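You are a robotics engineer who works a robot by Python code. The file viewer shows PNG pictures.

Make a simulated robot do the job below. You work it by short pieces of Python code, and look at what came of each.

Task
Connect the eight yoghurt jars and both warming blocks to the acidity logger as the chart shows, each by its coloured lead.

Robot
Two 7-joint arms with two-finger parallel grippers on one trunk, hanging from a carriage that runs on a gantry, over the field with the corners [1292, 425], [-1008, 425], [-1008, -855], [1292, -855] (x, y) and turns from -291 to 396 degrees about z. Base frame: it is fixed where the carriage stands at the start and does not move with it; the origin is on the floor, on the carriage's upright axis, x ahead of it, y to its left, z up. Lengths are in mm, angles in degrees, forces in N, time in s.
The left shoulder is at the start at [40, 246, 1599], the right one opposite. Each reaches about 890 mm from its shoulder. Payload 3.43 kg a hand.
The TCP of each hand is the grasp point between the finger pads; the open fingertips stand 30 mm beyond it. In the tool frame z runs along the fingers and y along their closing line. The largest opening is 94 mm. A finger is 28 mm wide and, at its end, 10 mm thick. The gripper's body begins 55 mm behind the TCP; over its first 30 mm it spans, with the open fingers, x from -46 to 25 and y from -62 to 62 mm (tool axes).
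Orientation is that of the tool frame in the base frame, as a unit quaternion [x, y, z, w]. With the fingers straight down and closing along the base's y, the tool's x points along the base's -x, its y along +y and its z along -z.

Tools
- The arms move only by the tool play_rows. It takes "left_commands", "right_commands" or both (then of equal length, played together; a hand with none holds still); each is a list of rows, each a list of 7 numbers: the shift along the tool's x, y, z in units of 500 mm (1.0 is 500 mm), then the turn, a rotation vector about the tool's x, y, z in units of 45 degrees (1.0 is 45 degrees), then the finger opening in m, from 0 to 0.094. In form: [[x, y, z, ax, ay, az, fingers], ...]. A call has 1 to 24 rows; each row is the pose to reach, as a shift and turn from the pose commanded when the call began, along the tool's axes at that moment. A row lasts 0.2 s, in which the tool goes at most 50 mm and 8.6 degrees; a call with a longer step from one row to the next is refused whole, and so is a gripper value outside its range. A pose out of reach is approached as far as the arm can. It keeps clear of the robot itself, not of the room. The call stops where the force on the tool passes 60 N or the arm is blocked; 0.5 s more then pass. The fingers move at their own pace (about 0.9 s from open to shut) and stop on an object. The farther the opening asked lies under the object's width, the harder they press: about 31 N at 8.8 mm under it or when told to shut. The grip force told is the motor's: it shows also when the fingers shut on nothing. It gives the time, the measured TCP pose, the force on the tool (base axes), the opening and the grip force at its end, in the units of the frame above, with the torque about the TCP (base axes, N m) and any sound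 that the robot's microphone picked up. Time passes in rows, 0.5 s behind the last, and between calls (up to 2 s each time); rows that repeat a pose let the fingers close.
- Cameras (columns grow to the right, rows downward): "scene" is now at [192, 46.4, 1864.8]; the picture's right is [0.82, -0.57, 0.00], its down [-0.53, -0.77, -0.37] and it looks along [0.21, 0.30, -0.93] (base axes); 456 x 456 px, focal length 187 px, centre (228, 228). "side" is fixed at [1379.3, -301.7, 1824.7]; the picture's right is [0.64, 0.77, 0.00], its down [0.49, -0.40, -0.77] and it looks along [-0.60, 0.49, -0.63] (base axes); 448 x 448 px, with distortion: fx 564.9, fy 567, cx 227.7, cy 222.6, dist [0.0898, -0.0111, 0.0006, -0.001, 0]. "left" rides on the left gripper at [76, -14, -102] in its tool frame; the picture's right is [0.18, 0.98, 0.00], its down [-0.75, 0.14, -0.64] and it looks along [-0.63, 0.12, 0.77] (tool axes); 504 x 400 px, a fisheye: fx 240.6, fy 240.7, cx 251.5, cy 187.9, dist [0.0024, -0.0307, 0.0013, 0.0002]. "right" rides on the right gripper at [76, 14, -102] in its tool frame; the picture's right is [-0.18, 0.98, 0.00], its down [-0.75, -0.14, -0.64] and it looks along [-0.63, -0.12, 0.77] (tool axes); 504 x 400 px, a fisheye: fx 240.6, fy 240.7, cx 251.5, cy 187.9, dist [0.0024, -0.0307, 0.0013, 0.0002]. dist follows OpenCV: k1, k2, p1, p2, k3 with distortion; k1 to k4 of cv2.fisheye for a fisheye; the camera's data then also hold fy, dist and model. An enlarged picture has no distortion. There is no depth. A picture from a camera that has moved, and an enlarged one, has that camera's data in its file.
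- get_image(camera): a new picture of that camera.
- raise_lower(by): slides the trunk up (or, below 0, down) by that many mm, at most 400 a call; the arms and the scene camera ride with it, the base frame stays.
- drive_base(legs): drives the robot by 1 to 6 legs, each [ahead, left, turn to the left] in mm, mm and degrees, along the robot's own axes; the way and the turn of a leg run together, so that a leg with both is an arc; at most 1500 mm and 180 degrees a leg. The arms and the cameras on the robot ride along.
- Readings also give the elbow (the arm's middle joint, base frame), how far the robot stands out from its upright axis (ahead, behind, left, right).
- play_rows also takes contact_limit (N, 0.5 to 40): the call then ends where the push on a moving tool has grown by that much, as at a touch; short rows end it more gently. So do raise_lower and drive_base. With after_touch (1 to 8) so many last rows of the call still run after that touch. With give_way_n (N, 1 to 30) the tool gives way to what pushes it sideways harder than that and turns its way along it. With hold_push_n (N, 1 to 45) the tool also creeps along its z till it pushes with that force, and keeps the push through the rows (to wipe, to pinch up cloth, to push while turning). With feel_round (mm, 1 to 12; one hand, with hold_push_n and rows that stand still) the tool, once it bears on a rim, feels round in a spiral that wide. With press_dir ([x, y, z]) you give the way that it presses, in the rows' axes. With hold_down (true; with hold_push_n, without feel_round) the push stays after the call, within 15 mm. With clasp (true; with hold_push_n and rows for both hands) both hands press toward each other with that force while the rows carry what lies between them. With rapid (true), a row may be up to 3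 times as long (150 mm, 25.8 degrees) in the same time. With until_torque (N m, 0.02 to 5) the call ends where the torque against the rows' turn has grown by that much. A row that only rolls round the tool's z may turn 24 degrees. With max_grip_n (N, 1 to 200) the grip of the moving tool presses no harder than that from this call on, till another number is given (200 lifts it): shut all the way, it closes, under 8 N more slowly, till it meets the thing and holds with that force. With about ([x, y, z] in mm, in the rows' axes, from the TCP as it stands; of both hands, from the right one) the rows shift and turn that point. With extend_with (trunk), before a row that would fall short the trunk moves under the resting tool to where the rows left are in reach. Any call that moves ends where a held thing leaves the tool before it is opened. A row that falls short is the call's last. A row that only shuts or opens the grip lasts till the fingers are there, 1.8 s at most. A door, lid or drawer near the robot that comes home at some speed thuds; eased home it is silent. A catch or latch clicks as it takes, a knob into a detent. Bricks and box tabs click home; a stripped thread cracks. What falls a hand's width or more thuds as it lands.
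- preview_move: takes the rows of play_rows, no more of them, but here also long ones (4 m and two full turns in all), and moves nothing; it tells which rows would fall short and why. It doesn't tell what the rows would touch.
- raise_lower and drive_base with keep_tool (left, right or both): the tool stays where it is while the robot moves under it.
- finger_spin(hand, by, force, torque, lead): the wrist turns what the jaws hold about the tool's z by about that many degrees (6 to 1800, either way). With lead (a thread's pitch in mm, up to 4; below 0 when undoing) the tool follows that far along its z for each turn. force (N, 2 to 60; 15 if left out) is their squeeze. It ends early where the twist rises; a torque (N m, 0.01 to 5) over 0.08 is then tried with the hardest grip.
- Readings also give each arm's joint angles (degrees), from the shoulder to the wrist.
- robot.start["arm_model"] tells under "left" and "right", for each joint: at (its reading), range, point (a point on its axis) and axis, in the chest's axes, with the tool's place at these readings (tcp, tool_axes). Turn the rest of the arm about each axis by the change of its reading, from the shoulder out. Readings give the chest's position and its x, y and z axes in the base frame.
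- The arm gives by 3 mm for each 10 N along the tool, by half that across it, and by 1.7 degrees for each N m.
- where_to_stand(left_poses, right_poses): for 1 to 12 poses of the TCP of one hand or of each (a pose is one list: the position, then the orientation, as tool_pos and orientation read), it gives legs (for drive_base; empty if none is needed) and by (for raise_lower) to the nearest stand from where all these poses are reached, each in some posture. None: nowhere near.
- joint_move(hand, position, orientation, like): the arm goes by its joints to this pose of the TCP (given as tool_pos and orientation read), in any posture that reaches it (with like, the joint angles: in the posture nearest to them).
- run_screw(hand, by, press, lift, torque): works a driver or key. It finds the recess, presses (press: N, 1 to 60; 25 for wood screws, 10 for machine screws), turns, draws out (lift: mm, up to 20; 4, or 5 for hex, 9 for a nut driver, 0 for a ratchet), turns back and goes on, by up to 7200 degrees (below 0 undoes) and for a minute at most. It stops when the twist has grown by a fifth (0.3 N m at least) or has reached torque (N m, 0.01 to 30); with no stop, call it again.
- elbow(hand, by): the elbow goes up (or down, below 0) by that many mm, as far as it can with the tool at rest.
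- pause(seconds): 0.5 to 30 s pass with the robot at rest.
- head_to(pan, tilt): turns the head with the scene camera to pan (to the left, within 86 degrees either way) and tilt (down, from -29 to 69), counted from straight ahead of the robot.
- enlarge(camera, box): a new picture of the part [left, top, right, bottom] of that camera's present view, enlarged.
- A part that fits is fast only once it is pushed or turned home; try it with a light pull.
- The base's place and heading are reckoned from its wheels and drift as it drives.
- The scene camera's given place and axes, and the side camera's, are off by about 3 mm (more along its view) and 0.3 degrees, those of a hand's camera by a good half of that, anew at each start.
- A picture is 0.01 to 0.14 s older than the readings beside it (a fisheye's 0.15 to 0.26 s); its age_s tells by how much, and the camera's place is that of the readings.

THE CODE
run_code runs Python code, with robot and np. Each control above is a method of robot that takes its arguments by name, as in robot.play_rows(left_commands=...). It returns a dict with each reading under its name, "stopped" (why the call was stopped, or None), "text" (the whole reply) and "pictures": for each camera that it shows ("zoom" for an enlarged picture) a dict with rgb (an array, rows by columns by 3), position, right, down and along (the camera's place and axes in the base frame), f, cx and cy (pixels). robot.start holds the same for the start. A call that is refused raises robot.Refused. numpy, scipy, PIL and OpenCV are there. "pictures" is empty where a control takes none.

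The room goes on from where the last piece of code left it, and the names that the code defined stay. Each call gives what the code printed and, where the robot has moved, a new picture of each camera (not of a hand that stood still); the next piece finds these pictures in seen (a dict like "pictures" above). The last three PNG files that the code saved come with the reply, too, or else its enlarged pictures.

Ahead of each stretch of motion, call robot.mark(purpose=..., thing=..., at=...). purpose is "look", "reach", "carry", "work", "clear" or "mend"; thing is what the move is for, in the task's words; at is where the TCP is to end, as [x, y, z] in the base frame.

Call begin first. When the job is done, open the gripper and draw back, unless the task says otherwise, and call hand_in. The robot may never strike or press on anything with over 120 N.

Request:
begin()

```text
The code runs in /workdir/runs/start0.
time_s: 0.0
left_tool_pos: [310.0, 434.3, 1197.9]
left_orientation: [0.0, 1.0, 0.0, 0.001]
left_force: [-0.1, 0.1, -0.2]
left_wrist_torque: [-0.01, -0.01, 0.01]
left_width: 93.9
left_grasp_force: 0.0
left_joint angles: [4.0, 80.5, -23.7, 118.1, -76.9, -17.5, 118.4]
left_elbow: [72.3, 577.7, 1531.0]
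right_tool_pos: [462.3, 37.5, 1230.4]
right_orientation: [0.001, 1.0, 0.0, 0.001]
right_force: [0.2, 0.7, 0.3]
right_wrist_torque: [-0.04, 0.01, 0.01]
right_width: 93.7
right_grasp_force: 0.0
right_joint angles: [22.6, -9.9, -37.8, 89.8, 15.5, -114.4, 24.3]
right_elbow: [189.6, -165.8, 1305.8]
trunk travel left (down, up): [-752.0, 29.0]
robot x, y, heading: [-2.2, 1.4, 0.2]
stands out: [513.0, 94.0, 654.0, 313.0]
chest position: [-0.2, -0.6, 1599.1]
chest axes: [[1.0, 0.0, 0.0], [0.0, 1.0, 0.0], [0.0, 0.0, 1.0]]
head pan, tilt: [55.4, 68.4]
at 0 s; pictures: scene, right, left, side
```

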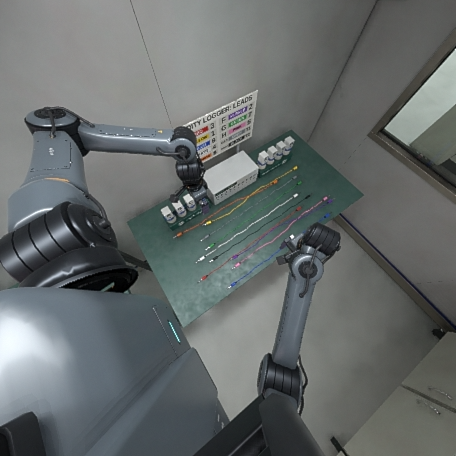

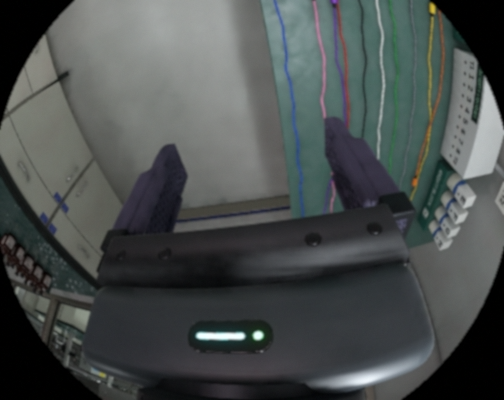

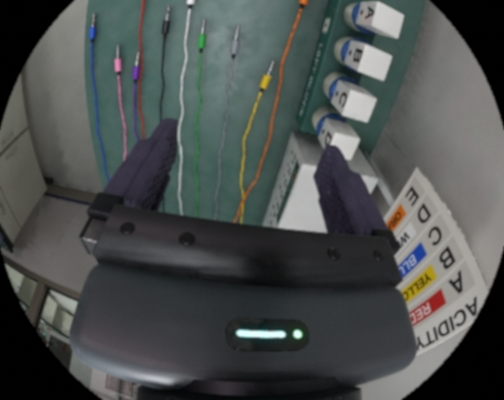

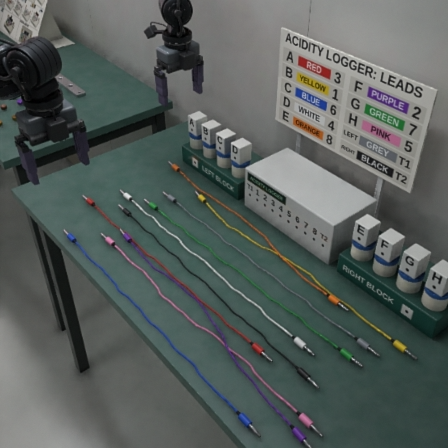

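```python
import json
print(robot.start.keys())
for k,v in robot.start['pictures'].items():
    print(k,{a:(b if a!='rgb' else b.shape) for a,b in v.items()})
print(robot.start['arm_model'])
z1=robot.enlarge(camera='side',box=[268,20,448,200])
z2=robot.enlarge(camera='side',box=[235,145,365,275])
z3=robot.enlarge(camera='side',box=[165,100,265,200])
print(z1['text'])
print({a:(b if a!='rgb' else b.shape) for a,b in z1['pictures']['zoom'].items()})
```

```text
dict_keys(['stopped', 'text', 'time_s', 'left_tool_pos', 'left_orientation', 'left_force', 'left_wrist_torque', 'left_width', 'left_grasp_force', 'left_joint angles', 'left_elbow', 'right_tool_pos', 'right_orientation', 'right_force', 'right_wrist_torque', 'right_width', 'right_grasp_force', 'right_joint angles', 'right_elbow', 'trunk travel left (down, up)', 'robot x, y, heading', 'stands out', 'chest position', 'chest axes', 'head pan, tilt', 'pictures', 'arm_model'])
scene {'position': array([ 192. ,   46.4, 1864.8]), 'right': array([ 0.8235, -0.5673,  0.    ]), 'down': array([-0.5273, -0.7655, -0.3687]), 'along': array([ 0.2092,  0.3036, -0.9295]), 'f': 186.9, 'cx': 228.0, 'cy': 228.0, 'age_s': 0.042, 'rgb': (456, 456, 3)}
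right {'position': array([ 385.1,   53.1, 1331.4]), 'right': array([ 1.831e-01,  9.831e-01, -4.000e-04]), 'down': array([ 0.755 , -0.1403,  0.6406]), 'along': array([ 0.6297, -0.1176, -0.7679]), 'f': 240.6, 'cx': 251.5, 'cy': 187.9, 'fy': 240.7, 'dist': array([ 0.0024, -0.0307,  0.0013,  0.0002]), 'model': 'fisheye', 'age_s': 0.18, 'rgb': (400, 504, 3)}
left {'position': array([ 234.3,  421.8, 1301.7]), 'right': array([-1.848e-01,  9.828e-01,  4.000e-04]), 'down': array([0.753 , 0.1413, 0.6427]), 'along': array([ 0.6315,  0.119 , -0.7661]), 'f': 240.6, 'cx': 251.5, 'cy': 187.9, 'fy': 240.7, 'dist': array([ 0.0024, -0.0307,  0.0013,  0.0002]), 'model': 'fisheye', 'age_s': 0.191, 'rgb': (400, 504, 3)}
side {'position': array([1379.3, -301.7, 1824.7]), 'right': array([0.6379, 0.7701, 0.    ]), 'down': array([ 0.4871, -0.4035, -0.7746]), 'along': array([-0.5965,  0.4941, -0.6325]), 'f': 564.9, 'cx': 227.7, 'cy': 222.6, 'fy': 567.0, 'dist': array([ 0.0898, -0.0111,  0.0006, -0.001 ,  0.    ]), 'model': 'radial', 'age_s': 0.068, 'rgb': (448, 448, 3)}
{'left': {'at': [3.96, 80.54, -23.67, 118.12, -76.95, -17.52, 118.39], 'range': [[-66.0, 170.0], [-23.0, 147.0], [-147.0, 147.0], [2.0, 144.0], [-84.0, 84.0], [-115.0, 115.0], [-172.0, 172.0]], 'point': [[40.0, 173.2, 0.0], [40.0, 246.2, 0.0], [41.2, 346.4, -16.7], [73.3, 578.3, -65.9], [320.9, 456.5, -136.3], [309.7, 435.8, -210.8], [309.7, 435.8, -265.8]], 'axis': [[0.0, -1.0, 0.0], [0.9976, 0.0, 0.069], [-0.0113, -0.9864, 0.164], [-0.3381, -0.1506, -0.929], [-0.4535, -0.8389, 0.301], [-0.8797, 0.4756, 0.0], [0.0, 0.0, 1.0]], 'slides': [False, False, False, False, False, False, False], 'tcp': [309.7, 435.8, -400.8], 'tool_axes': [[-1.0, 0.0001, 0.0], [0.0001, 1.0, 0.0], [0.0, 0.0, -1.0]]}, 'right': {'at': [22.62, -9.9, -37.81, 89.8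, 15.51, -114.39, 24.28], 'range': [[-66.0, 170.0], [-23.0, 147.0], [-147.0, 147.0], [2.0, 144.0], [-84.0, 84.0], [-115.0, 115.0], [-172.0, 172.0]], 'point': [[40.0, -173.2, 0.0], [40.0, -246.2, 0.0], [78.5, -228.7, -92.4], [189.9, -169.0, -295.5], [397.0, 7.4, -211.3], [461.9, 36.6, -179.1], [461.9, 36.6, -234.1]], 'axis': [[0.0, -1.0, 0.0], [-0.9231, 0.0, -0.3846], [0.3789, 0.1719, -0.9093], [0.6181, -0.7783, 0.1104], [0.3765, 0.1699, -0.9107], [0.4111, -0.9116, -0.0001], [0.0, 0.0001, -1.0]], 'slides': [False, False, False, False, False, False, False], 'tcp': [461.9, 36.6, -369.1], 'tool_axes': [[-1.0, 0.0, 0.0], [0.0, 1.0, 0.0001], [0.0, 0.0001, -1.0]]}}
2.52 times; it has an f, cx and cy of its own
{'position': array([1379.3, -301.7, 1824.7]), 'right': array([0.6379, 0.7701, 0.    ]), 'down': array([ 0.4871, -0.4035, -0.7746]), 'along': array([-0.5965,  0.4941, -0.6325]), 'f': 1423.3, 'cx': -100.7, 'cy': 503.5, 'age_s': 0.068, 'rgb': (448, 448, 3)}
at 0 s; pictures: 002_zoom.png, 003_zoom.png, 004_zoom.png
```

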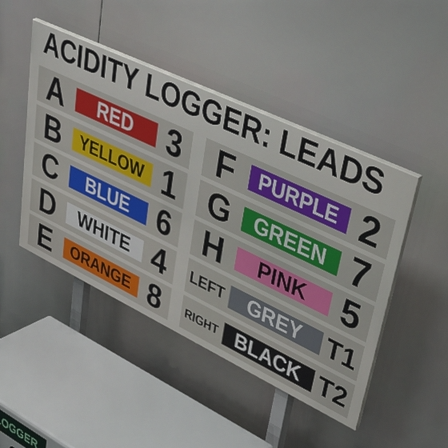

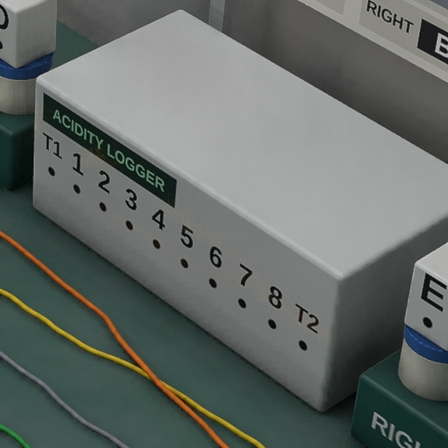

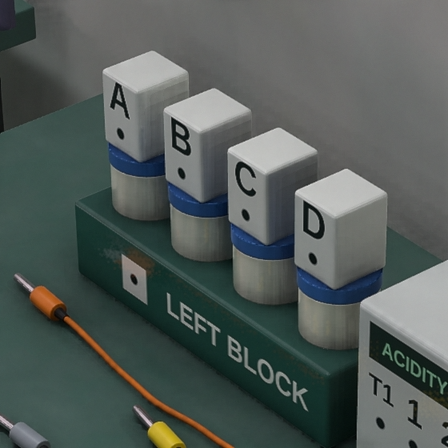

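```python
from PIL import Image
def save(p,name,scale=1):
    im=Image.fromarray(p['rgb'] if isinstance(p,dict) else p)
    if scale!=1: im=im.resize((int(im.width*scale),int(im.height*scale)),Image.LANCZOS)
    im.save(name)
Z={}
def zoom(cam,box,name=None,scale=2):
    r=robot.enlarge(camera=cam,box=[int(b) for b in box]); p=r['pictures']['zoom']
    if name: Z[name]=p; save(p,name+'.png',scale)
    return p
Z['s_chart']=z1['pictures']['zoom'];Z['s_log']=z2['pictures']['zoom'];Z['s_lb']=z3['pictures']['zoom']
zoom('side',[328,205,448,345],'s_rb')
zoom('side',[50,145,230,325],'s_l')
zoom('side',[228,268,448,448],'s_r')
```

```text
at 0 s; pictures: s_rb.png, s_l.png, s_r.png
```

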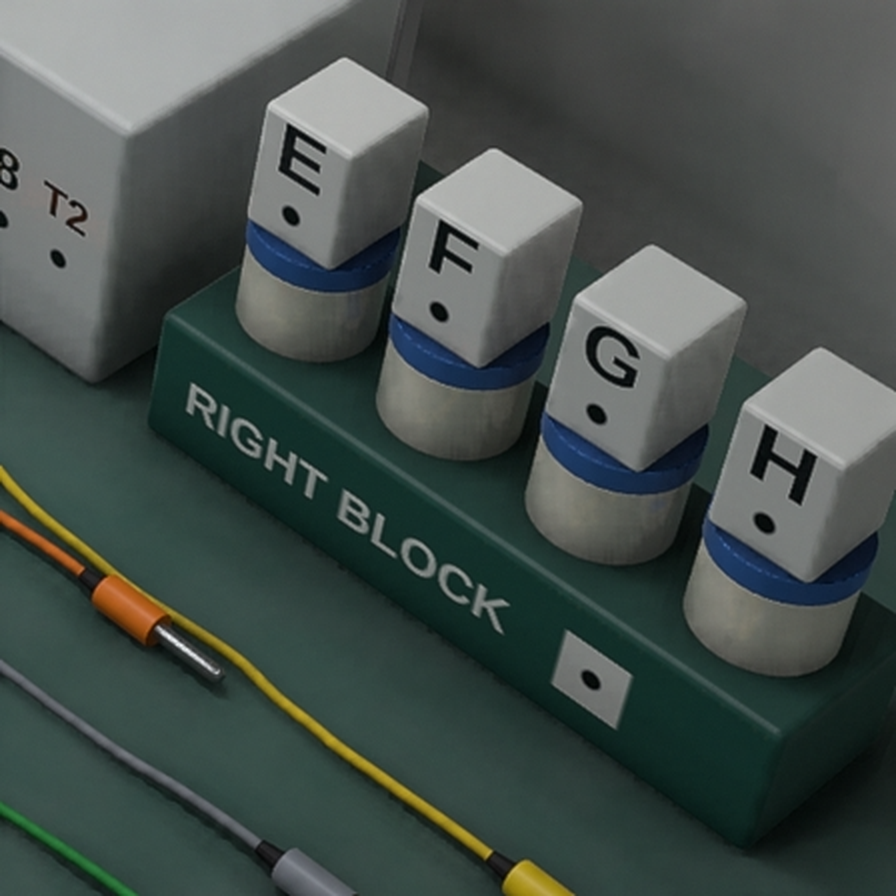

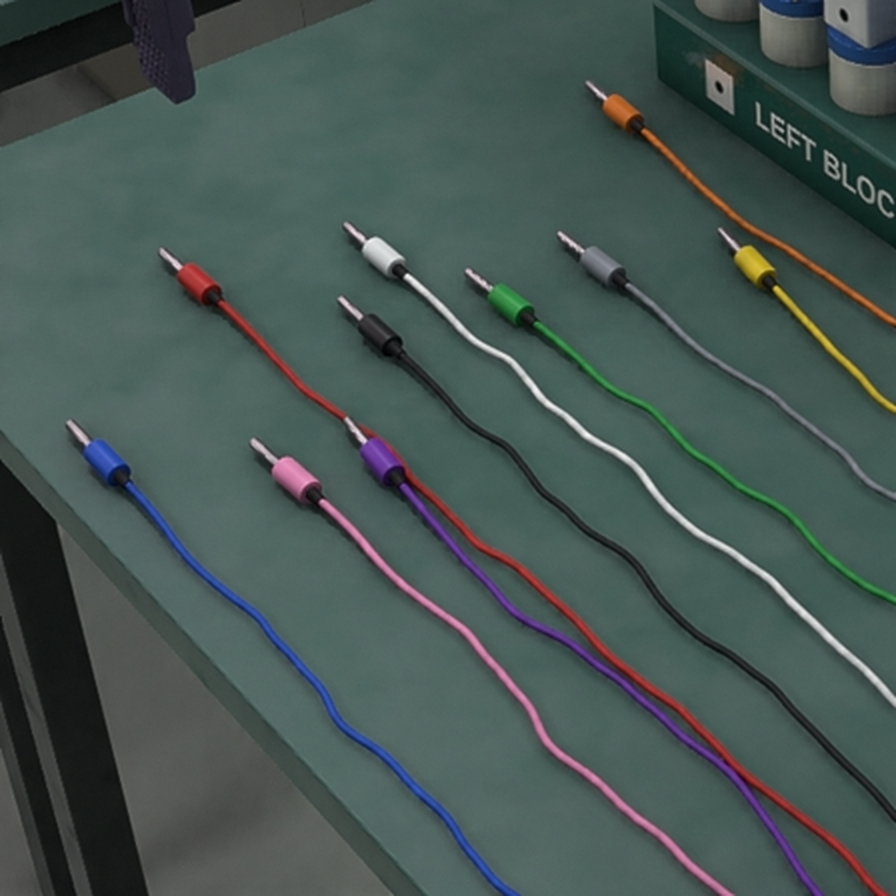

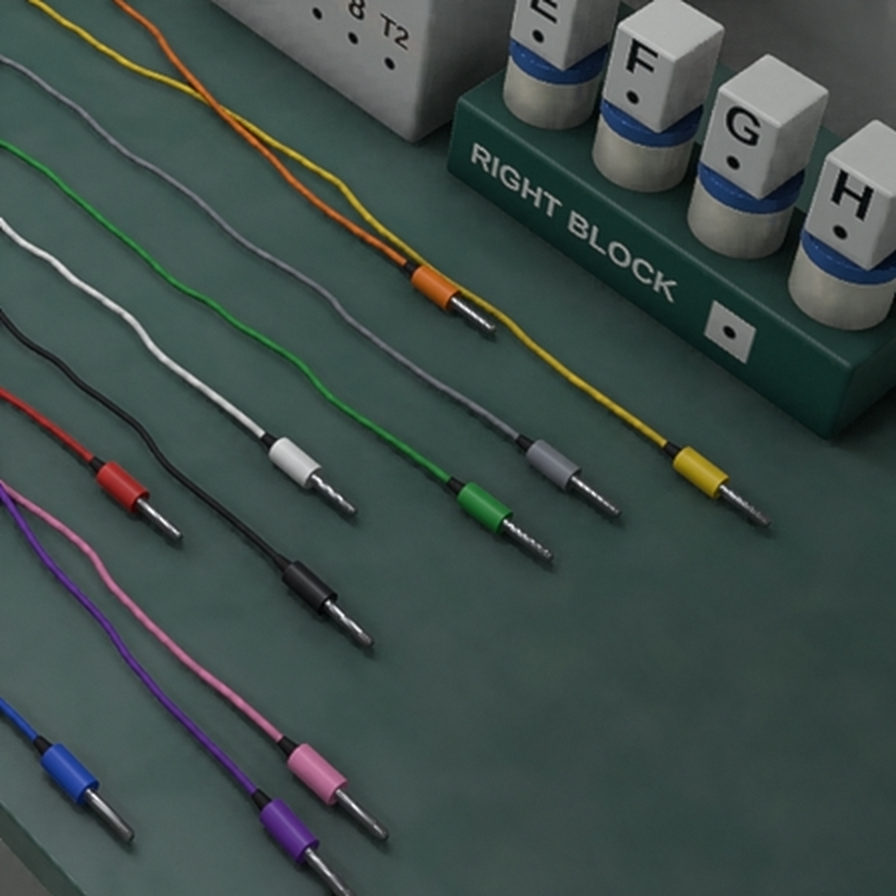

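```python
zoom('scene',[150,135,330,315],'c_all')
zoom('scene',[195,135,275,215],'c_log')
zoom('scene',[152,180,232,260],'c_lb')
```

```text
at 0 s; pictures: c_all.png, c_log.png, c_lb.png
```

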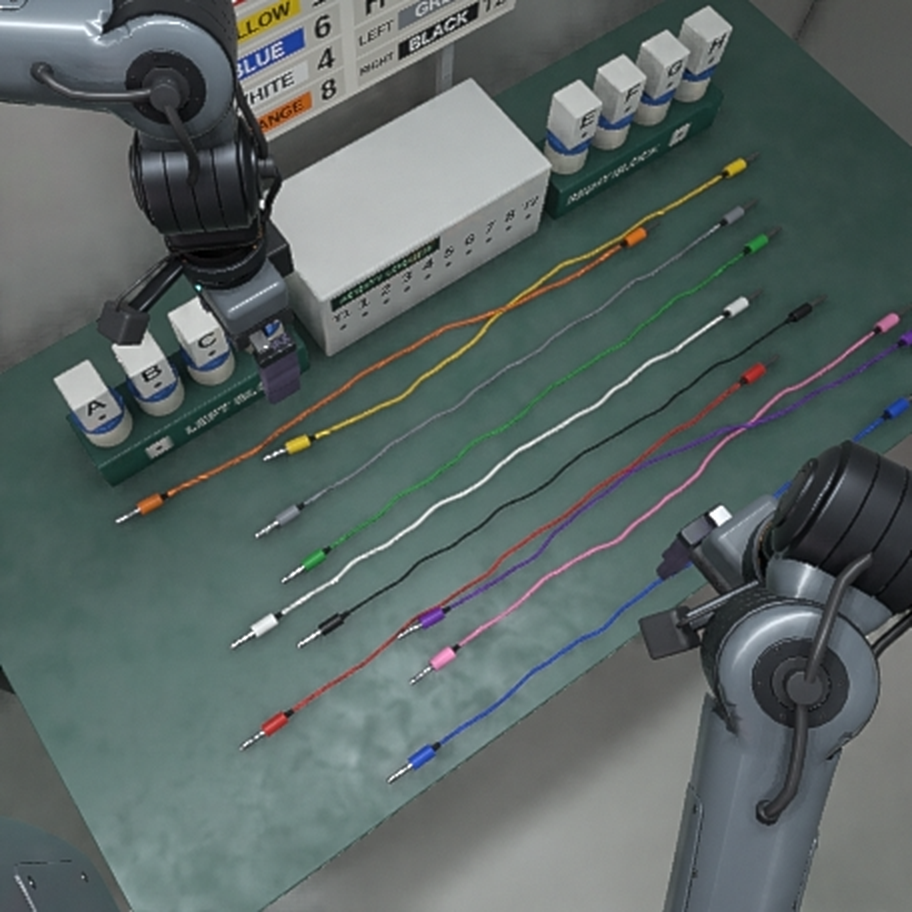

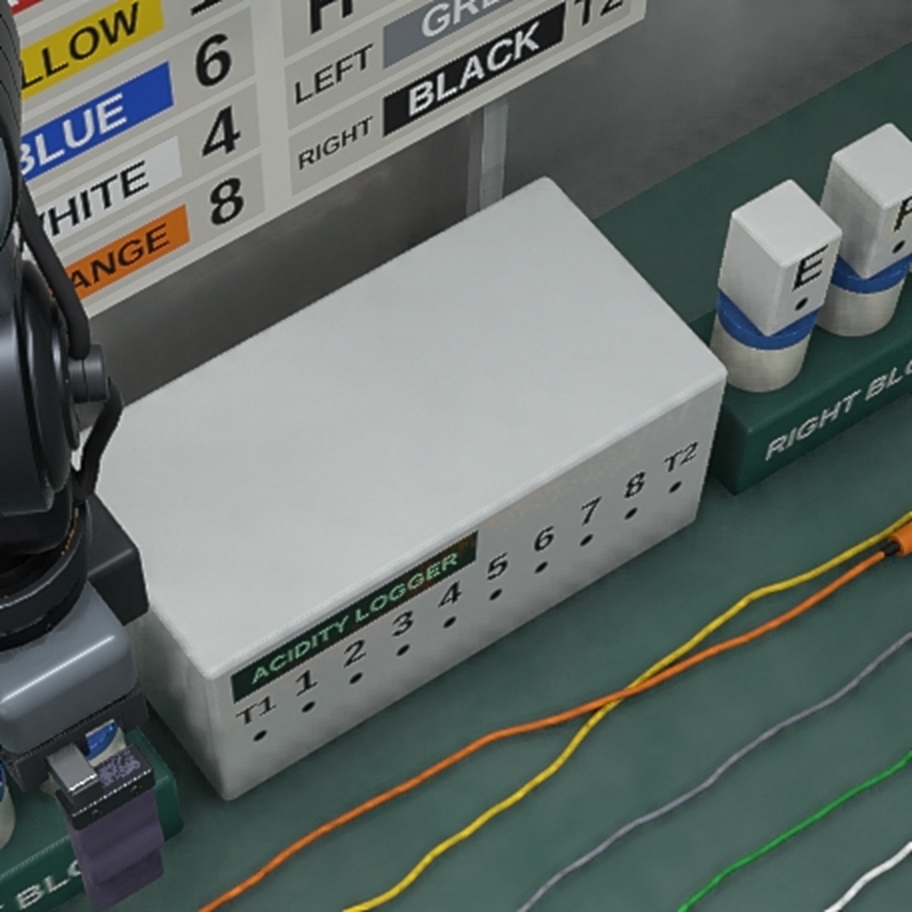

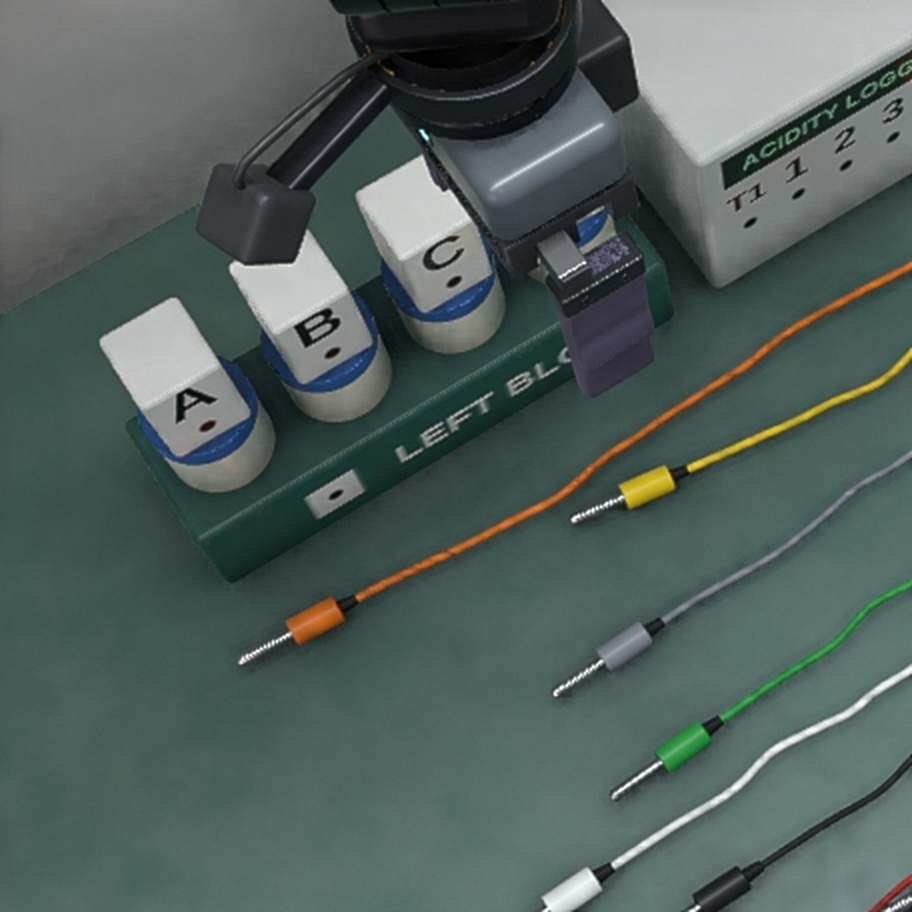

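```python
zoom('scene',[250,125,340,215],'c_rb')
zoom('scene',[185,220,265,300],'c_l')
zoom('right',[400,30,504,260],'r_log')
```

```text
at 0 s; pictures: c_rb.png, c_l.png, r_log.png
```

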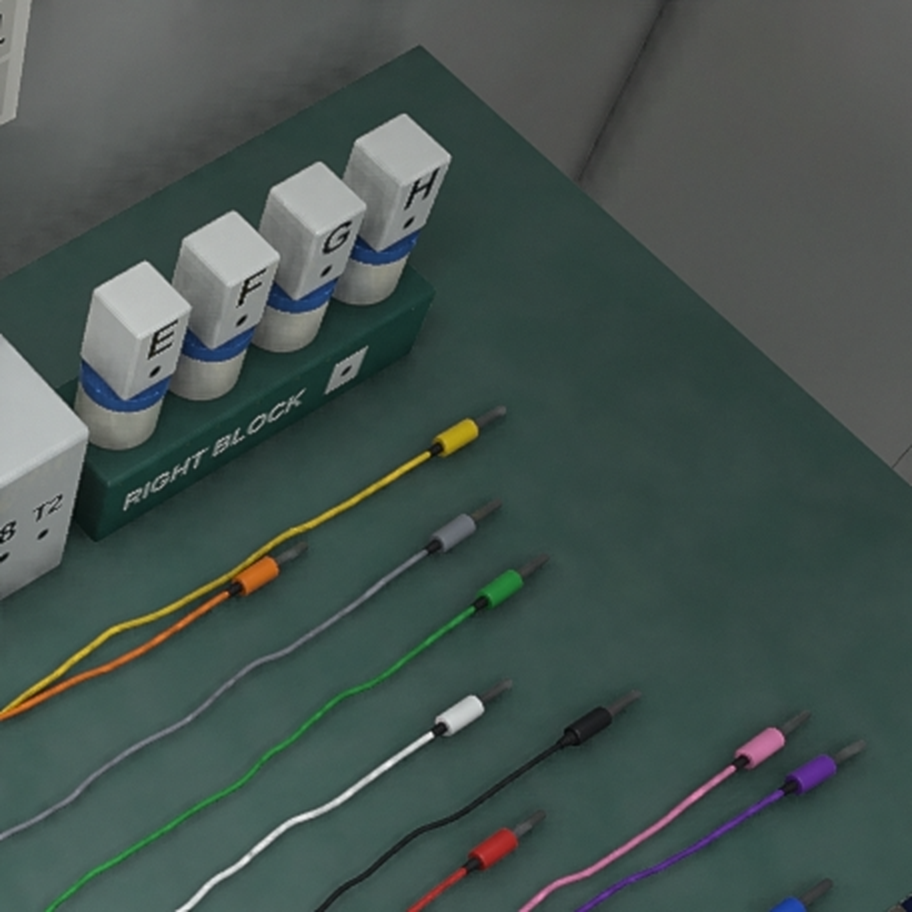

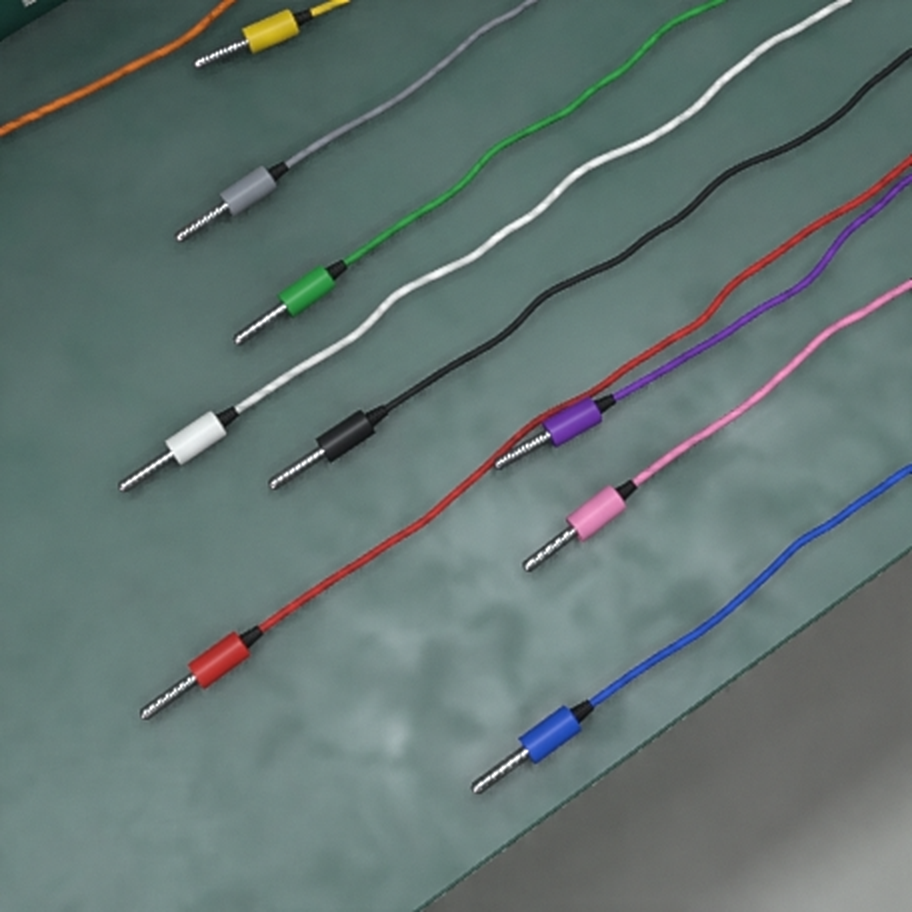

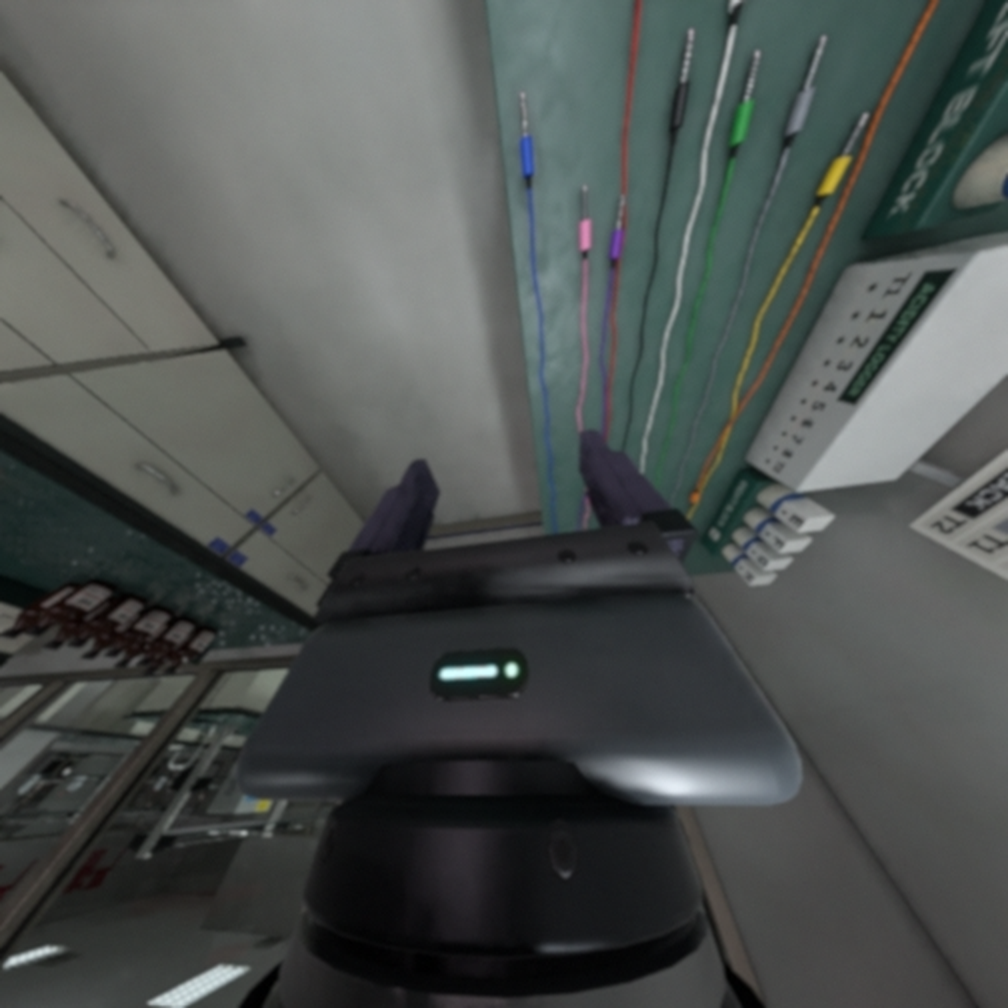

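```python
import cv2
np.set_printoptions(precision=1,suppress=True,linewidth=160)
def ray(p,u,v):
    x=(u-p['cx'])/p['f']; y=(v-p['cy'])/p.get('fy',p['f'])
    m=p.get('model')
    if m=='fisheye':
        thd=np.hypot(x,y); k=p['dist']; th=thd
        for _ in range(20):
            f=th*(1+k[0]*th**2+k[1]*th**4+k[2]*th**6+k[3]*th**8)-thd
            df=1+3*k[0]*th**2+5*k[1]*th**4+7*k[2]*th**6+9*k[3]*th**8
            th-=f/df
        s=np.sin(th)/max(thd,1e-9); c=np.array([x*s,y*s,np.cos(th)])
    elif m=='radial':
        q=cv2.undistortPoints(np.array([[[x,y]]],float),np.eye(3),np.array(p['dist']))[0,0]; c=np.array([q[0],q[1],1])
    else: c=np.array([x,y,1.])
    d=c[0]*np.array(p['right'])+c[1]*np.array(p['down'])+c[2]*np.array(p['along'])
    return np.array(p['position'],float),d/np.linalg.norm(d)
def proj(p,P):
    d=np.array(P,float)-p['position']; c=np.array([d@p['right'],d@p['down'],d@p['along']])
    m=p.get('model')
    if m=='fisheye':
        r=np.hypot(c[0],c[1]); th=np.arctan2(r,c[2]); k=p['dist']
        thd=th*(1+k[0]*th**2+k[1]*th**4+k[2]*th**6+k[3]*th**8); x,y=c[0]/r*thd,c[1]/r*thd
    elif m=='radial':
        q=cv2.projectPoints(c[None],np.zeros(3),np.zeros(3),np.eye(3),np.array(p['dist']))[0][0,0]; x,y=q
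    else: x,y=c[0]/c[2],c[1]/c[2]
    return np.array([x*p['f']+p['cx'],y*p.get('fy',p['f'])+p['cy']])
def R2(name,X,Y,s=2): return ray(Z[name],(X+.5)/s-.5,(Y+.5)/s-.5)
def tri(*rays):
    A=np.zeros((3,3));b=np.zeros(3)
    for o,d in rays:
        M=np.eye(3)-np.outer(d,d);A+=M;b+=M@o
    P=np.linalg.solve(A,b)
    return P,[round(float(np.linalg.norm(np.cross(P-o,d))),1) for o,d in rays]
def onz(r,z): o,d=r; return o+d*(z-o[2])/d[2]
sl={'T1':(51.5,171.5),'1':(77,188.5),'2':(102.5,206.5),'3':(129,225),'4':(156,244),'5':(184,263.5),'6':(212.5,283),'7':(242,303),'8':(272,324),'T2':(302.5,345)}
cl={'T1':(260,735),'1':(307,707),'2':(355,678),'3':(402,650),'4':(449,622),'5':(495,594),'6':(541,567),'7':(586,540),'8':(630,513),'T2':(675,487)}
S0={}
for k in sl:
    S0[k],e=tri(R2('s_log',*sl[k],1),R2('c_log',*cl[k])); print(k,S0[k],e)
for k,a,b in [('A',(120.5,133.5),(207,427)),('B',(180.5,173),(332,353)),('C',(245.5,214.5),(453,282)),('L',(133.5,279.5),(336,494))]:
    S0[k],e=tri(R2('s_lb',*a,1),R2('c_lb',*b)); print(k,S0[k],e)
for k,a,b in [('E',(291,215),(154,371)),('F',(439,312),(241,320)),('G',(596,413),(326,271)),('H',(764,522),(408,222)),('R',(591,679),(346,370))]:
    S0[k],e=tri(R2('s_rb',*a),R2('c_rb',*b)); print(k,S0[k],e)
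print('plugs')
for k,a,b in [('blue',(106,461),(549,733)),('pink',(296,478),(596,511)),('purple',(381,460),(573,420)),('red',(198,283),(219,659)),('black',(379,334),(345,435)),('white',(383,256),(196,436)),('green',(510,303),(307,289)),('grey',(602,266),(248,190)),('yellow',(754,265),(271,30))]:
    print(k,*tri(R2('s_l',*a),R2('c_l',*b)))
for k,a,b in [('yellow',(700,471),(457,436)),('grey',(553,463),(454,532)),('green',(484,506),(501,587)),('orange',(435,287),(257,575)),('white',(294,461),(461,714)),('black',(309,586),(589,724)),('red',(122,486),(493,848)),('pink',(317,772),(760,747)),('purple',(289,830),(812,774))]:
    print(k,*tri(R2('s_r',*a),R2('c_rb',*b)))
print('logger corners')
print(tri(R2('s_log',328,411,1),R2('c_log',695,521)), tri(R2('s_log',337,277,1),R2('c_log',724,372)), tri(R2('s_log',37,77,1),R2('c_log',210,676)))
print(tri(R2('s_rb',748,848),R2('c_rb',412,352)),tri(R2('s_rb',779,734),R2('c_rb',433,291)))
print(tri(R2('s_rb',349,157),R2('c_rb',189,307)))
```

```text
T1 [459.9 540.4 906.8] [1.5, 1.5]
1 [489.2 540.8 906.6] [1.3, 1.3]
2 [519.2 540.6 906.9] [1.6, 1.6]
3 [549.1 540.6 906.8] [1.6, 1.6]
4 [579.1 540.5 906.9] [1.8, 1.8]
5 [609.2 540.7 906.8] [1.9, 1.9]
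6 [639.1 540.5 907.1] [1.9, 1.9]
7 [669.  540.7 907.2] [1.8, 1.8]
8 [698.9 541.  906.9] [2.0, 2.0]
T2 [728.8 540.5 907.5] [1.9, 1.9]
A [176.2 557.6 975.1] [0.5, 0.5]
B [242.  557.3 975.7] [1.1, 1.1]
C [307.5 558.2 975.1] [0.9, 0.9]
L [210.1 539.3 885.2] [1.2, 1.2]
E [814.2 559.2 976.1] [2.3, 2.3]
F [880.3 559.1 976.2] [2.6, 2.6]
G [945.9 558.8 976.8] [2.5, 2.5]
H [1011.7  559.2  976.9] [2.9, 2.9]
R [979.2 540.7 886.9] [2.7, 2.7]
plugs
blue [261.8 100.4 863.3] [1.6, 1.6]
pink [337.4 169.4 864.1] [1.8, 1.8]
purple [353.5 210.7 864.5] [1.8, 1.8]
red [156.3 212.6 863.8] [1.5, 1.5]
black [260.3 266.7 863.3] [1.5, 1.5]
white [201.7 306.  864.7] [1.7, 1.7]
green [284.3 337.1 864.6] [1.6, 1.6]
grey [287.8 396.9 863.8] [1.5, 1.5]
yellow [343.3 462.9 865.1] [1.5, 1.5]
yellow [1019.5  469.   866.5] [3.1, 3.1]
grey [967.7 414.3 866.2] [2.8, 2.8]
green [963.4 366.  866.6] [3.1, 3.1]
orange [844.4 460.6 865.2] [2.7, 2.7]
white [881.3 312.  866. ] [2.7, 2.7]
black [940.7 262.6 865.9] [2.7, 2.7]
red [835.9 233.1 864.8] [2.5, 2.5]
pink [1014.8  192.3  865.8] [2.6, 2.6]
purple [1027.2  161.5  865.9] [2.4, 2.4]
logger corners
(array([754. , 544.8, 856.8]), [0.7, 0.7]) (array([749.3, 542. , 983.1]), [3.0, 3.0]) (array([436.9, 542.4, 983. ]), [0.8, 0.8])
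(array([1047.7,  541.9,  860.1]), [1.7, 1.7]) (array([1044.7,  543.6,  914.3]), [2.5, 2.5])
(array([ 832.1,  560.8, 1014.3]), [2.9, 2.9])
at 0 s; pictures: none, as the robot has not moved
```

```python
zoom('side',[0,100,100,200],'s_rf')
zoom('side',[135,30,215,110],'s_lf')
zoom('side',[283,325,358,400],'s_pl')
```

```text
at 0 s; pictures: s_rf.png, s_lf.png, s_pl.png
```

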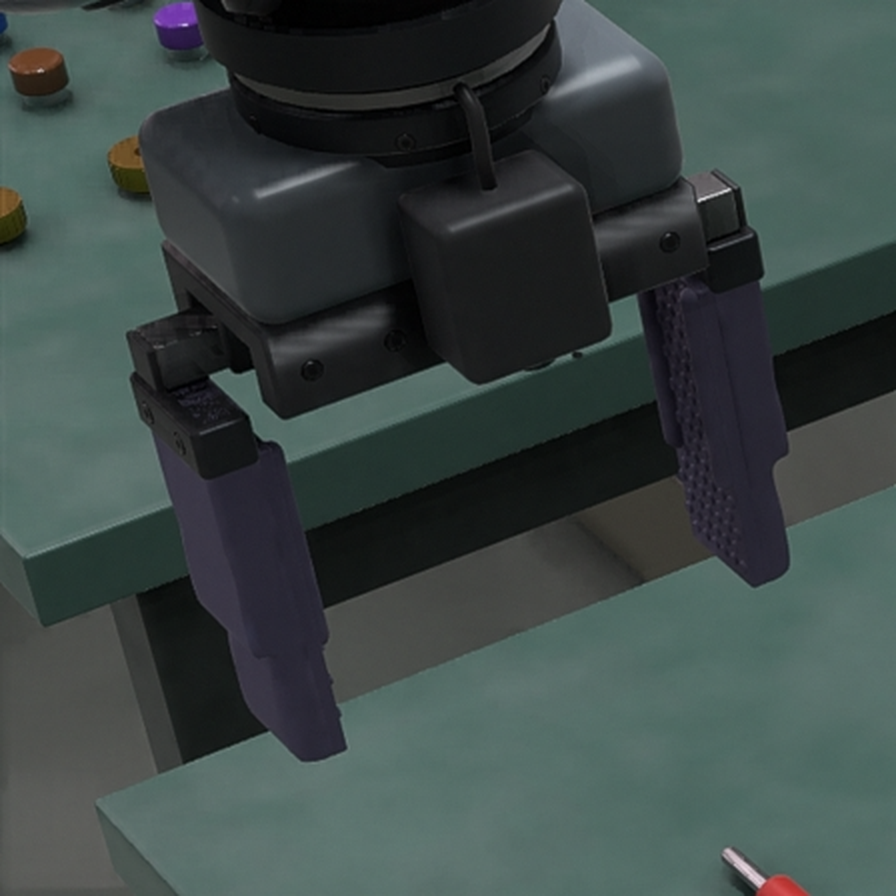

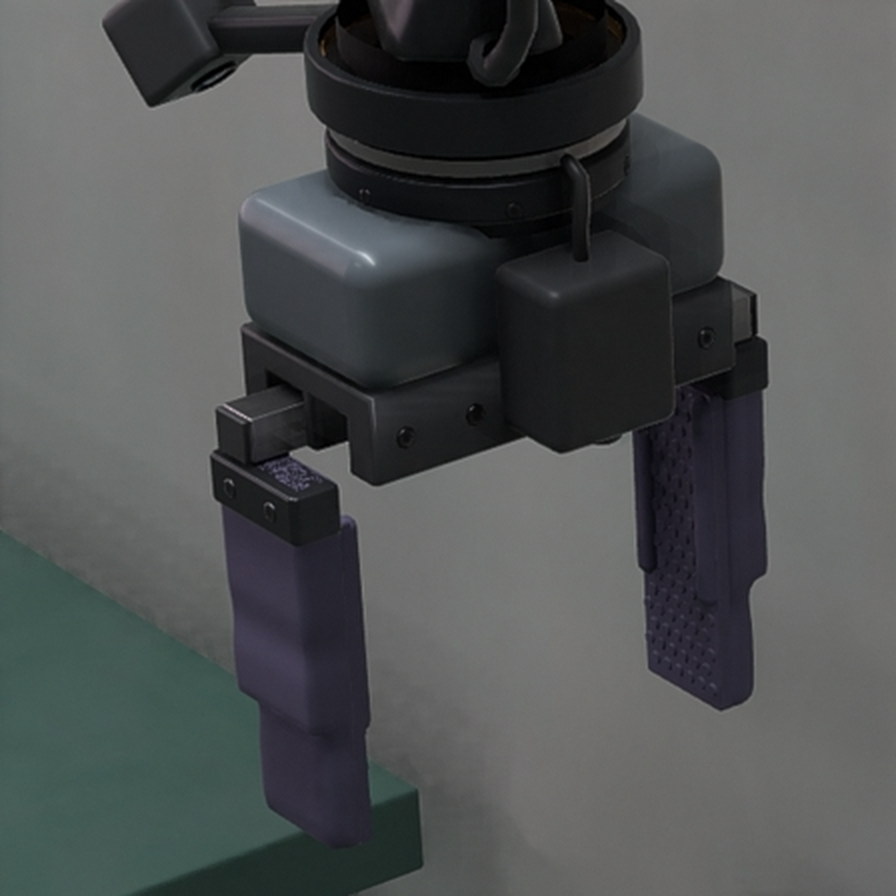

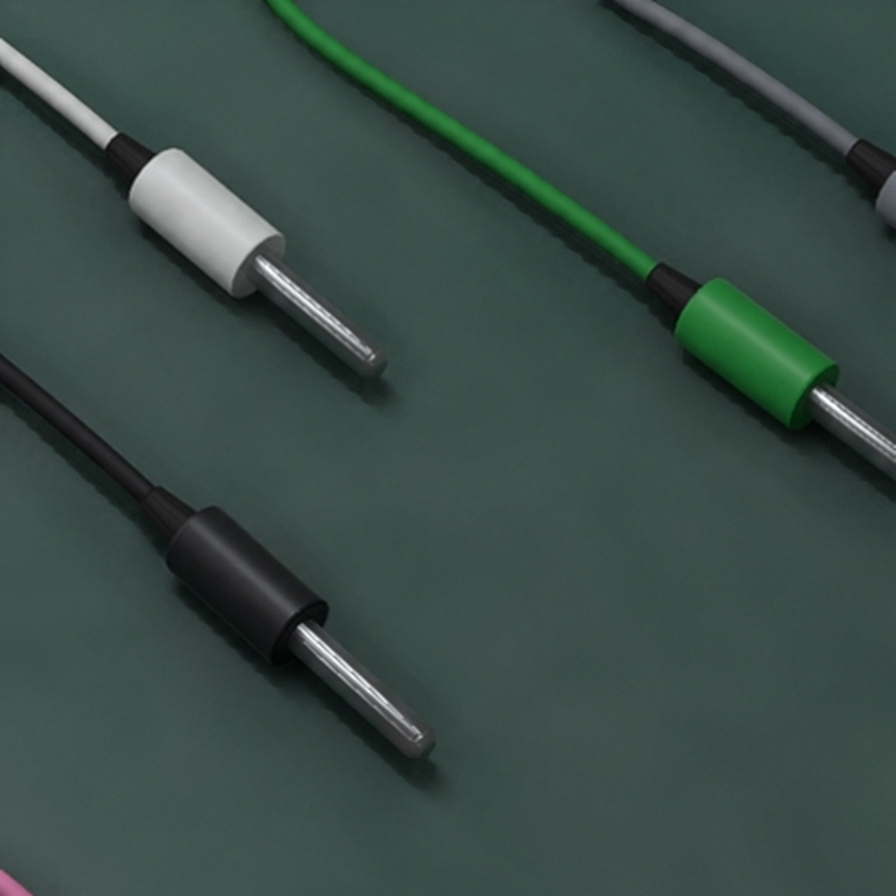

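```python
p=Z['s_pl']
def d2(name,a,b,P):
    p=Z[name]; dist=np.linalg.norm(P-p['position']); r1=R2(name,*a)[1]; r2=R2(name,*b)[1]
    return np.linalg.norm(r1-r2)*dist
Pw=onz(R2('s_pl',207,222),866)
print('body dia',d2('s_pl',(174,148),(130,200),Pw),d2('s_pl',(284,240),(238,297),Pw),'pin dia',d2('s_pl',(330,305),(311,328),Pw),'cable',d2('s_pl',(60,84),(48,99),Pw))
a=onz(R2('s_pl',152,175),866);b=onz(R2('s_pl',259,265),866);c=onz(R2('s_pl',381,370),866);d=onz(R2('s_pl',111,139),866)
print(a,b,c,np.linalg.norm(b-a),np.linalg.norm(c-b),np.linalg.norm(d-a))
print('hole dia',d2('s_rb',(580,679),(602,679),S0['R']),d2('s_rb',(591,668),(591,690),S0['R']))
# tip/rear triangulation for pitch
for k,t1,t2,r1,r2 in [('blue',(69,423),(474,790),(128,483),(591,706)),('red',(162,251),(143,716),(219,301),(260,631)),('white',(346,225),(121,489),(406,275),(236,412)),('grey',(559,234),(178,239),(627,286),(286,166))]:
    T=tri(R2('s_l',*t1),R2('c_l',*t2))[0];Rr=tri(R2('s_l',*r1),R2('c_l',*r2))[0];print(k,T,Rr,np.linalg.norm(T-Rr))
# fingers
for nm,pts in [('s_lf',[(648,667),(722,710),(750,700)])]:
    for q in pts: print(q,onz(R2(nm,*q),1197.9-30))
# table corners
print('table',onz(R2('c_rb',420,45),858),onz(ray(robot.start['pictures']['scene'],185,328),858),onz(ray(robot.start['pictures']['scene'],364,196),858),onz(ray(robot.start['pictures']['scene'],127,219),858))
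print('chart',tri(R2('s_chart',355,429,1),R2('c_log',645,17)))
from scipy.spatial.transform import Rotation as Rot
AM=robot.start['arm_model']
def fk(h,q):
    m=AM[h]; R=np.eye(3); t=np.zeros(3); pts=[];axs=[]
    for i in range(7):
        p=np.array(m['point'][i]); a=np.array(m['axis'][i]); a=a/np.linalg.norm(a)
        pts.append(R@p+t); axs.append(R@a)
        Ri=Rot.from_rotvec(a*np.radians(q[i]-m['at'][i])).as_matrix()
        t=t+R@(p-Ri@p); R=R@Ri
    return R@np.array(m['tcp'])+t, R@np.array(m['tool_axes']).T, np.array(pts),np.array(axs)
for h in('left','right'):
    print(fk(h,[0,0,0,0,0,0,0])[2],fk(h,[0,0,0,0,0,0,0])[:2])
```

```text
body dia 12.083070919979393 12.92631648404694 pin dia 5.252430647788532 cable 3.4189973230141195
[869.1 308.8 866. ] [895.4 309.1 866. ] [925.  309.1 866. ] 26.319971410705033 29.54976352223835 10.514345113434235
hole dia 7.180917777774996 7.43752168942345
blue [220.2  99.9 862.4] [284.6 100.  863.3] 64.32412854804612
red [114.8 211.6 862.7] [178.6 213.  863.8] 63.77753818964945
white [159.6 306.  862.4] [223.8 306.3 863.3] 64.17133222051218
grey [246.1 395.6 863.1] [310.4 397.7 862.3] 64.35715811182047
(648, 667) [ 292.1  483.5 1167.9]
(722, 710) [ 320.   483.4 1167.9]
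(750, 700) [ 320.1  491.3 1167.9]
table [1242.5  752.   858. ] [-42.5  68.3 858. ] [1236.4   71.8  858. ] [-40.4 760.9 858. ]
chart (array([ 822.4,  715.7, 1036.4]), [1.9, 1.9])
[[  40.   173.2    0. ]
 [  40.   246.2    0. ]
 [  40.   246.2 -101.6]
 [  71.3  246.2 -338.8]
 [  39.9  246.2 -621.8]
 [  39.9  246.2 -699.9]
 [  39.9  246.2 -754.9]] (array([  39.9,  246.1, -889.9]), array([[-1., -0., -0.],
       [-0.,  1., -0.],
       [ 0., -0., -1.]]))
[[  40.  -173.2    0. ]
 [  40.  -246.2    0. ]
 [  40.  -246.2 -101.6]
 [  71.3 -246.1 -338.8]
 [  40.1 -246.2 -621.8]
 [  40.  -246.2 -699.9]
 [  40.  -246.2 -754.9]] (array([  40. , -246.2, -889.9]), array([[-1., -0.,  0.],
       [-0.,  1., -0.],
       [-0., -0., -1.]]))
at 0 s; pictures: none, as the robot has not moved
```

```python
from scipy.optimize import least_squares
TILT=15.
def toolR(yaw,t=None):
    t=np.radians(TILT if t is None else t); a=np.radians(yaw)
    f=np.array([np.cos(a),np.sin(a),0]); up=np.array([0,0,1.])
    z=-up*np.cos(t)+f*np.sin(t); x=-f*np.cos(t)-up*np.sin(t); y=np.cross(z,x)
    return np.column_stack([x,y,z])
def ik(h,P,R,q0,w=1.0):
    rg=np.array(AM[h]['range']); mid=rg.mean(1); half=(rg[:,1]-rg[:,0])/2
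    def res(q):
        p,r,_,_=fk(h,q)
        return np.r_[(p-P),Rot.from_matrix(r@R.T).as_rotvec()*300,w*((q-mid)/half)**3]
    s=least_squares(res,np.clip(q0,rg[:,0]+1,rg[:,1]-1),bounds=(rg[:,0],rg[:,1]),max_nfev=40)
    return s.x,np.linalg.norm(s.fun[:6]),np.min(np.minimum(s.x-rg[:,0],rg[:,1]-s.x))
def tochest(P,R,st):
    Rz=Rot.from_euler('z',90,degrees=True).as_matrix()
    return Rz.T@(np.array(P,float)-np.array(st,float)),Rz.T@R
keyL=[((262,100,885),180),((156,212,885),180),((343,463,885),180),((165,480,885),180),((176,540,1000),90),((374,540,1000),90),((210,520,910),90),((519,520,930),90),((729,520,930),90)]
keyR=[((1027,161,885),0),((836,233,885),0),((940,100,885),0),((1019,469,885),0),((1012,540,1000),90),((814,540,1000),90),((979,520,910),90),((460,520,930),90),((639,520,930),90)]
for st in [(594,-50,1400),(594,-50,1480),(594,0,1450),(594,50,1450),(594,50,1520)]:
    print(st)
    for h,keys in(('left',keyL),('right',keyR)):
        out=[]
        for P,yaw in keys:
            p,r=tochest(P,toolR(yaw),st)
            q,e,m=ik(h,p,r,np.array([20,35,-20,80,0,-60,0.]))
            out.append((round(e),round(m)))
            if st==(594,0,1450): print('   ',h,P,q,fk(h,q)[2][3])
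        print(h,out)
```

```text
(594, -50, 1400)
left [(0, 15), (0, 26), (0, 19), (0, 28), (0, 18), (0, 21), (0, 36), (0, 25), (0, 4)]
right [(0, 24), (0, 15), (0, 15), (0, 27), (0, 17), (0, 21), (0, 36), (0, 4), (0, 24)]
(594, -50, 1480)
left [(0, 22), (0, 32), (0, 28), (0, 33), (0, 37), (0, 32), (0, 42), (0, 30), (16, 0)]
right [(0, 29), (0, 28), (0, 22), (0, 33), (0, 37), (0, 32), (0, 42), (15, 0), (0, 26)]
(594, 0, 1450)
    left (262, 100, 885) [-53.8  19.  -11.3 122.4  34.9 -68.4  79.4] [-202.   350.7 -215.1]
    left (156, 212, 885) [-30.8  -0.5  17.5 111.6  26.8 -76.4  48.5] [-108.   252.4 -306.3]
    left (343, 463, 885) [ 10.3  10.3 -26.4  79.1  33.4 -90.1  80.7] [ 127.5  293.4 -325.4]
    left (165, 480, 885) [ 11.5  11.4   0.4  71.7  28.6 -81.8  59. ] [ 136.9  313.4 -319.1]
    left (176, 540, 1000) [ 20.6   6.7  31.6  80.1 -59.  -86.8  26.9] [ 182.5  301.8 -303.9]
    left (374, 540, 1000) [ 11.5   0.2  -0.   93.1 -20.1 -89.5  20.2] [ 138.   247.1 -325.8]
    left (210, 520, 910) [ 11.6  17.1  10.4  74.7 -49.3 -66.8  37.1] [ 135.   351.  -309.4]
    left (519, 520, 930) [ 21.2   7.3 -31.2  77.4 -40.9 -75.5  70.6] [ 187.1  273.  -305.6]
    left (729, 520, 930) [ 39.7 -15.8 -53.4  42.8 -29.2 -67.3  81.5] [ 258.2  129.6 -233.5]
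left [(0, 12), (0, 22), (0, 25), (0, 33), (0, 25), (0, 23), (0, 35), (0, 30), (0, 7)]
    right (1027, 161, 885) [-40.5  -1.8  21.8 116.2   5.4 -72.8  67.3] [-157.8 -247.4 -276.8]
    right (836, 233, 885) [-16.9  31.9 -43.4 113.   41.2 -90.2  99.1] [ -25.3 -406.9 -292.7]
    right (940, 100, 885) [-54.8  12.4  -4.3 122.3  29.8 -67.2  75.1] [-212.9 -316.6 -216.4]
    right (1019, 469, 885) [  9.3  11.6  -0.   74.5  28.9 -82.6  59.5] [ 124.6 -314.1 -322.5]
    right (1012, 540, 1000) [ 20.6   6.6  31.6  80.1 -59.  -86.8  26.9] [ 182.5 -301.6 -303.9]
    right (814, 540, 1000) [ 11.5   0.2   0.   93.1 -20.6 -89.5  20.6] [ 138.2 -247.1 -325.7]
    right (979, 520, 910) [ 11.6  17.1  10.5  74.6 -49.3 -66.8  36.9] [ 135.1 -351.  -309.4]
    right (460, 520, 930) [ 39.7 -15.6 -53.5  43.  -29.5 -67.3  81.8] [ 258.3 -130.6 -234. ]
    right (639, 520, 930) [ 24.8   5.9 -36.4  74.  -43.  -74.4  77.4] [ 205.1 -262.7 -297. ]
right [(0, 21), (0, 25), (0, 11), (0, 32), (0, 25), (0, 23), (0, 35), (0, 7), (0, 29)]
(594, 50, 1450)
left [(0, 7), (0, 20), (0, 23), (0, 31), (0, 20), (0, 24), (0, 32), (0, 32), (0, 12)]
right [(0, 16), (0, 27), (0, 3), (0, 31), (0, 20), (0, 24), (0, 32), (0, 12), (0, 30)]
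(594, 50, 1520)
left [(0, 15), (0, 28), (0, 31), (0, 34), (0, 32), (0, 34), (0, 42), (0, 37), (0, 8)]
right [(0, 20), (0, 40), (0, 13), (0, 33), (0, 32), (0, 34), (0, 41), (0, 8), (0, 34)]
at 0 s; pictures: none, as the robot has not moved
```

```python
def crop(name,box,out,scale=4):
    p=Z[name]; a=p['rgb'][box[1]:box[3],box[0]:box[2]]; save(a,out,scale)
zoom('side',[255,235,330,310],'s_x1')
zoom('side',[195,305,270,380],'s_x2')
zoom('side',[110,222,185,297],'s_x3')
```

```text
at 0 s; pictures: s_x1.png, s_x2.png, s_x3.png
```

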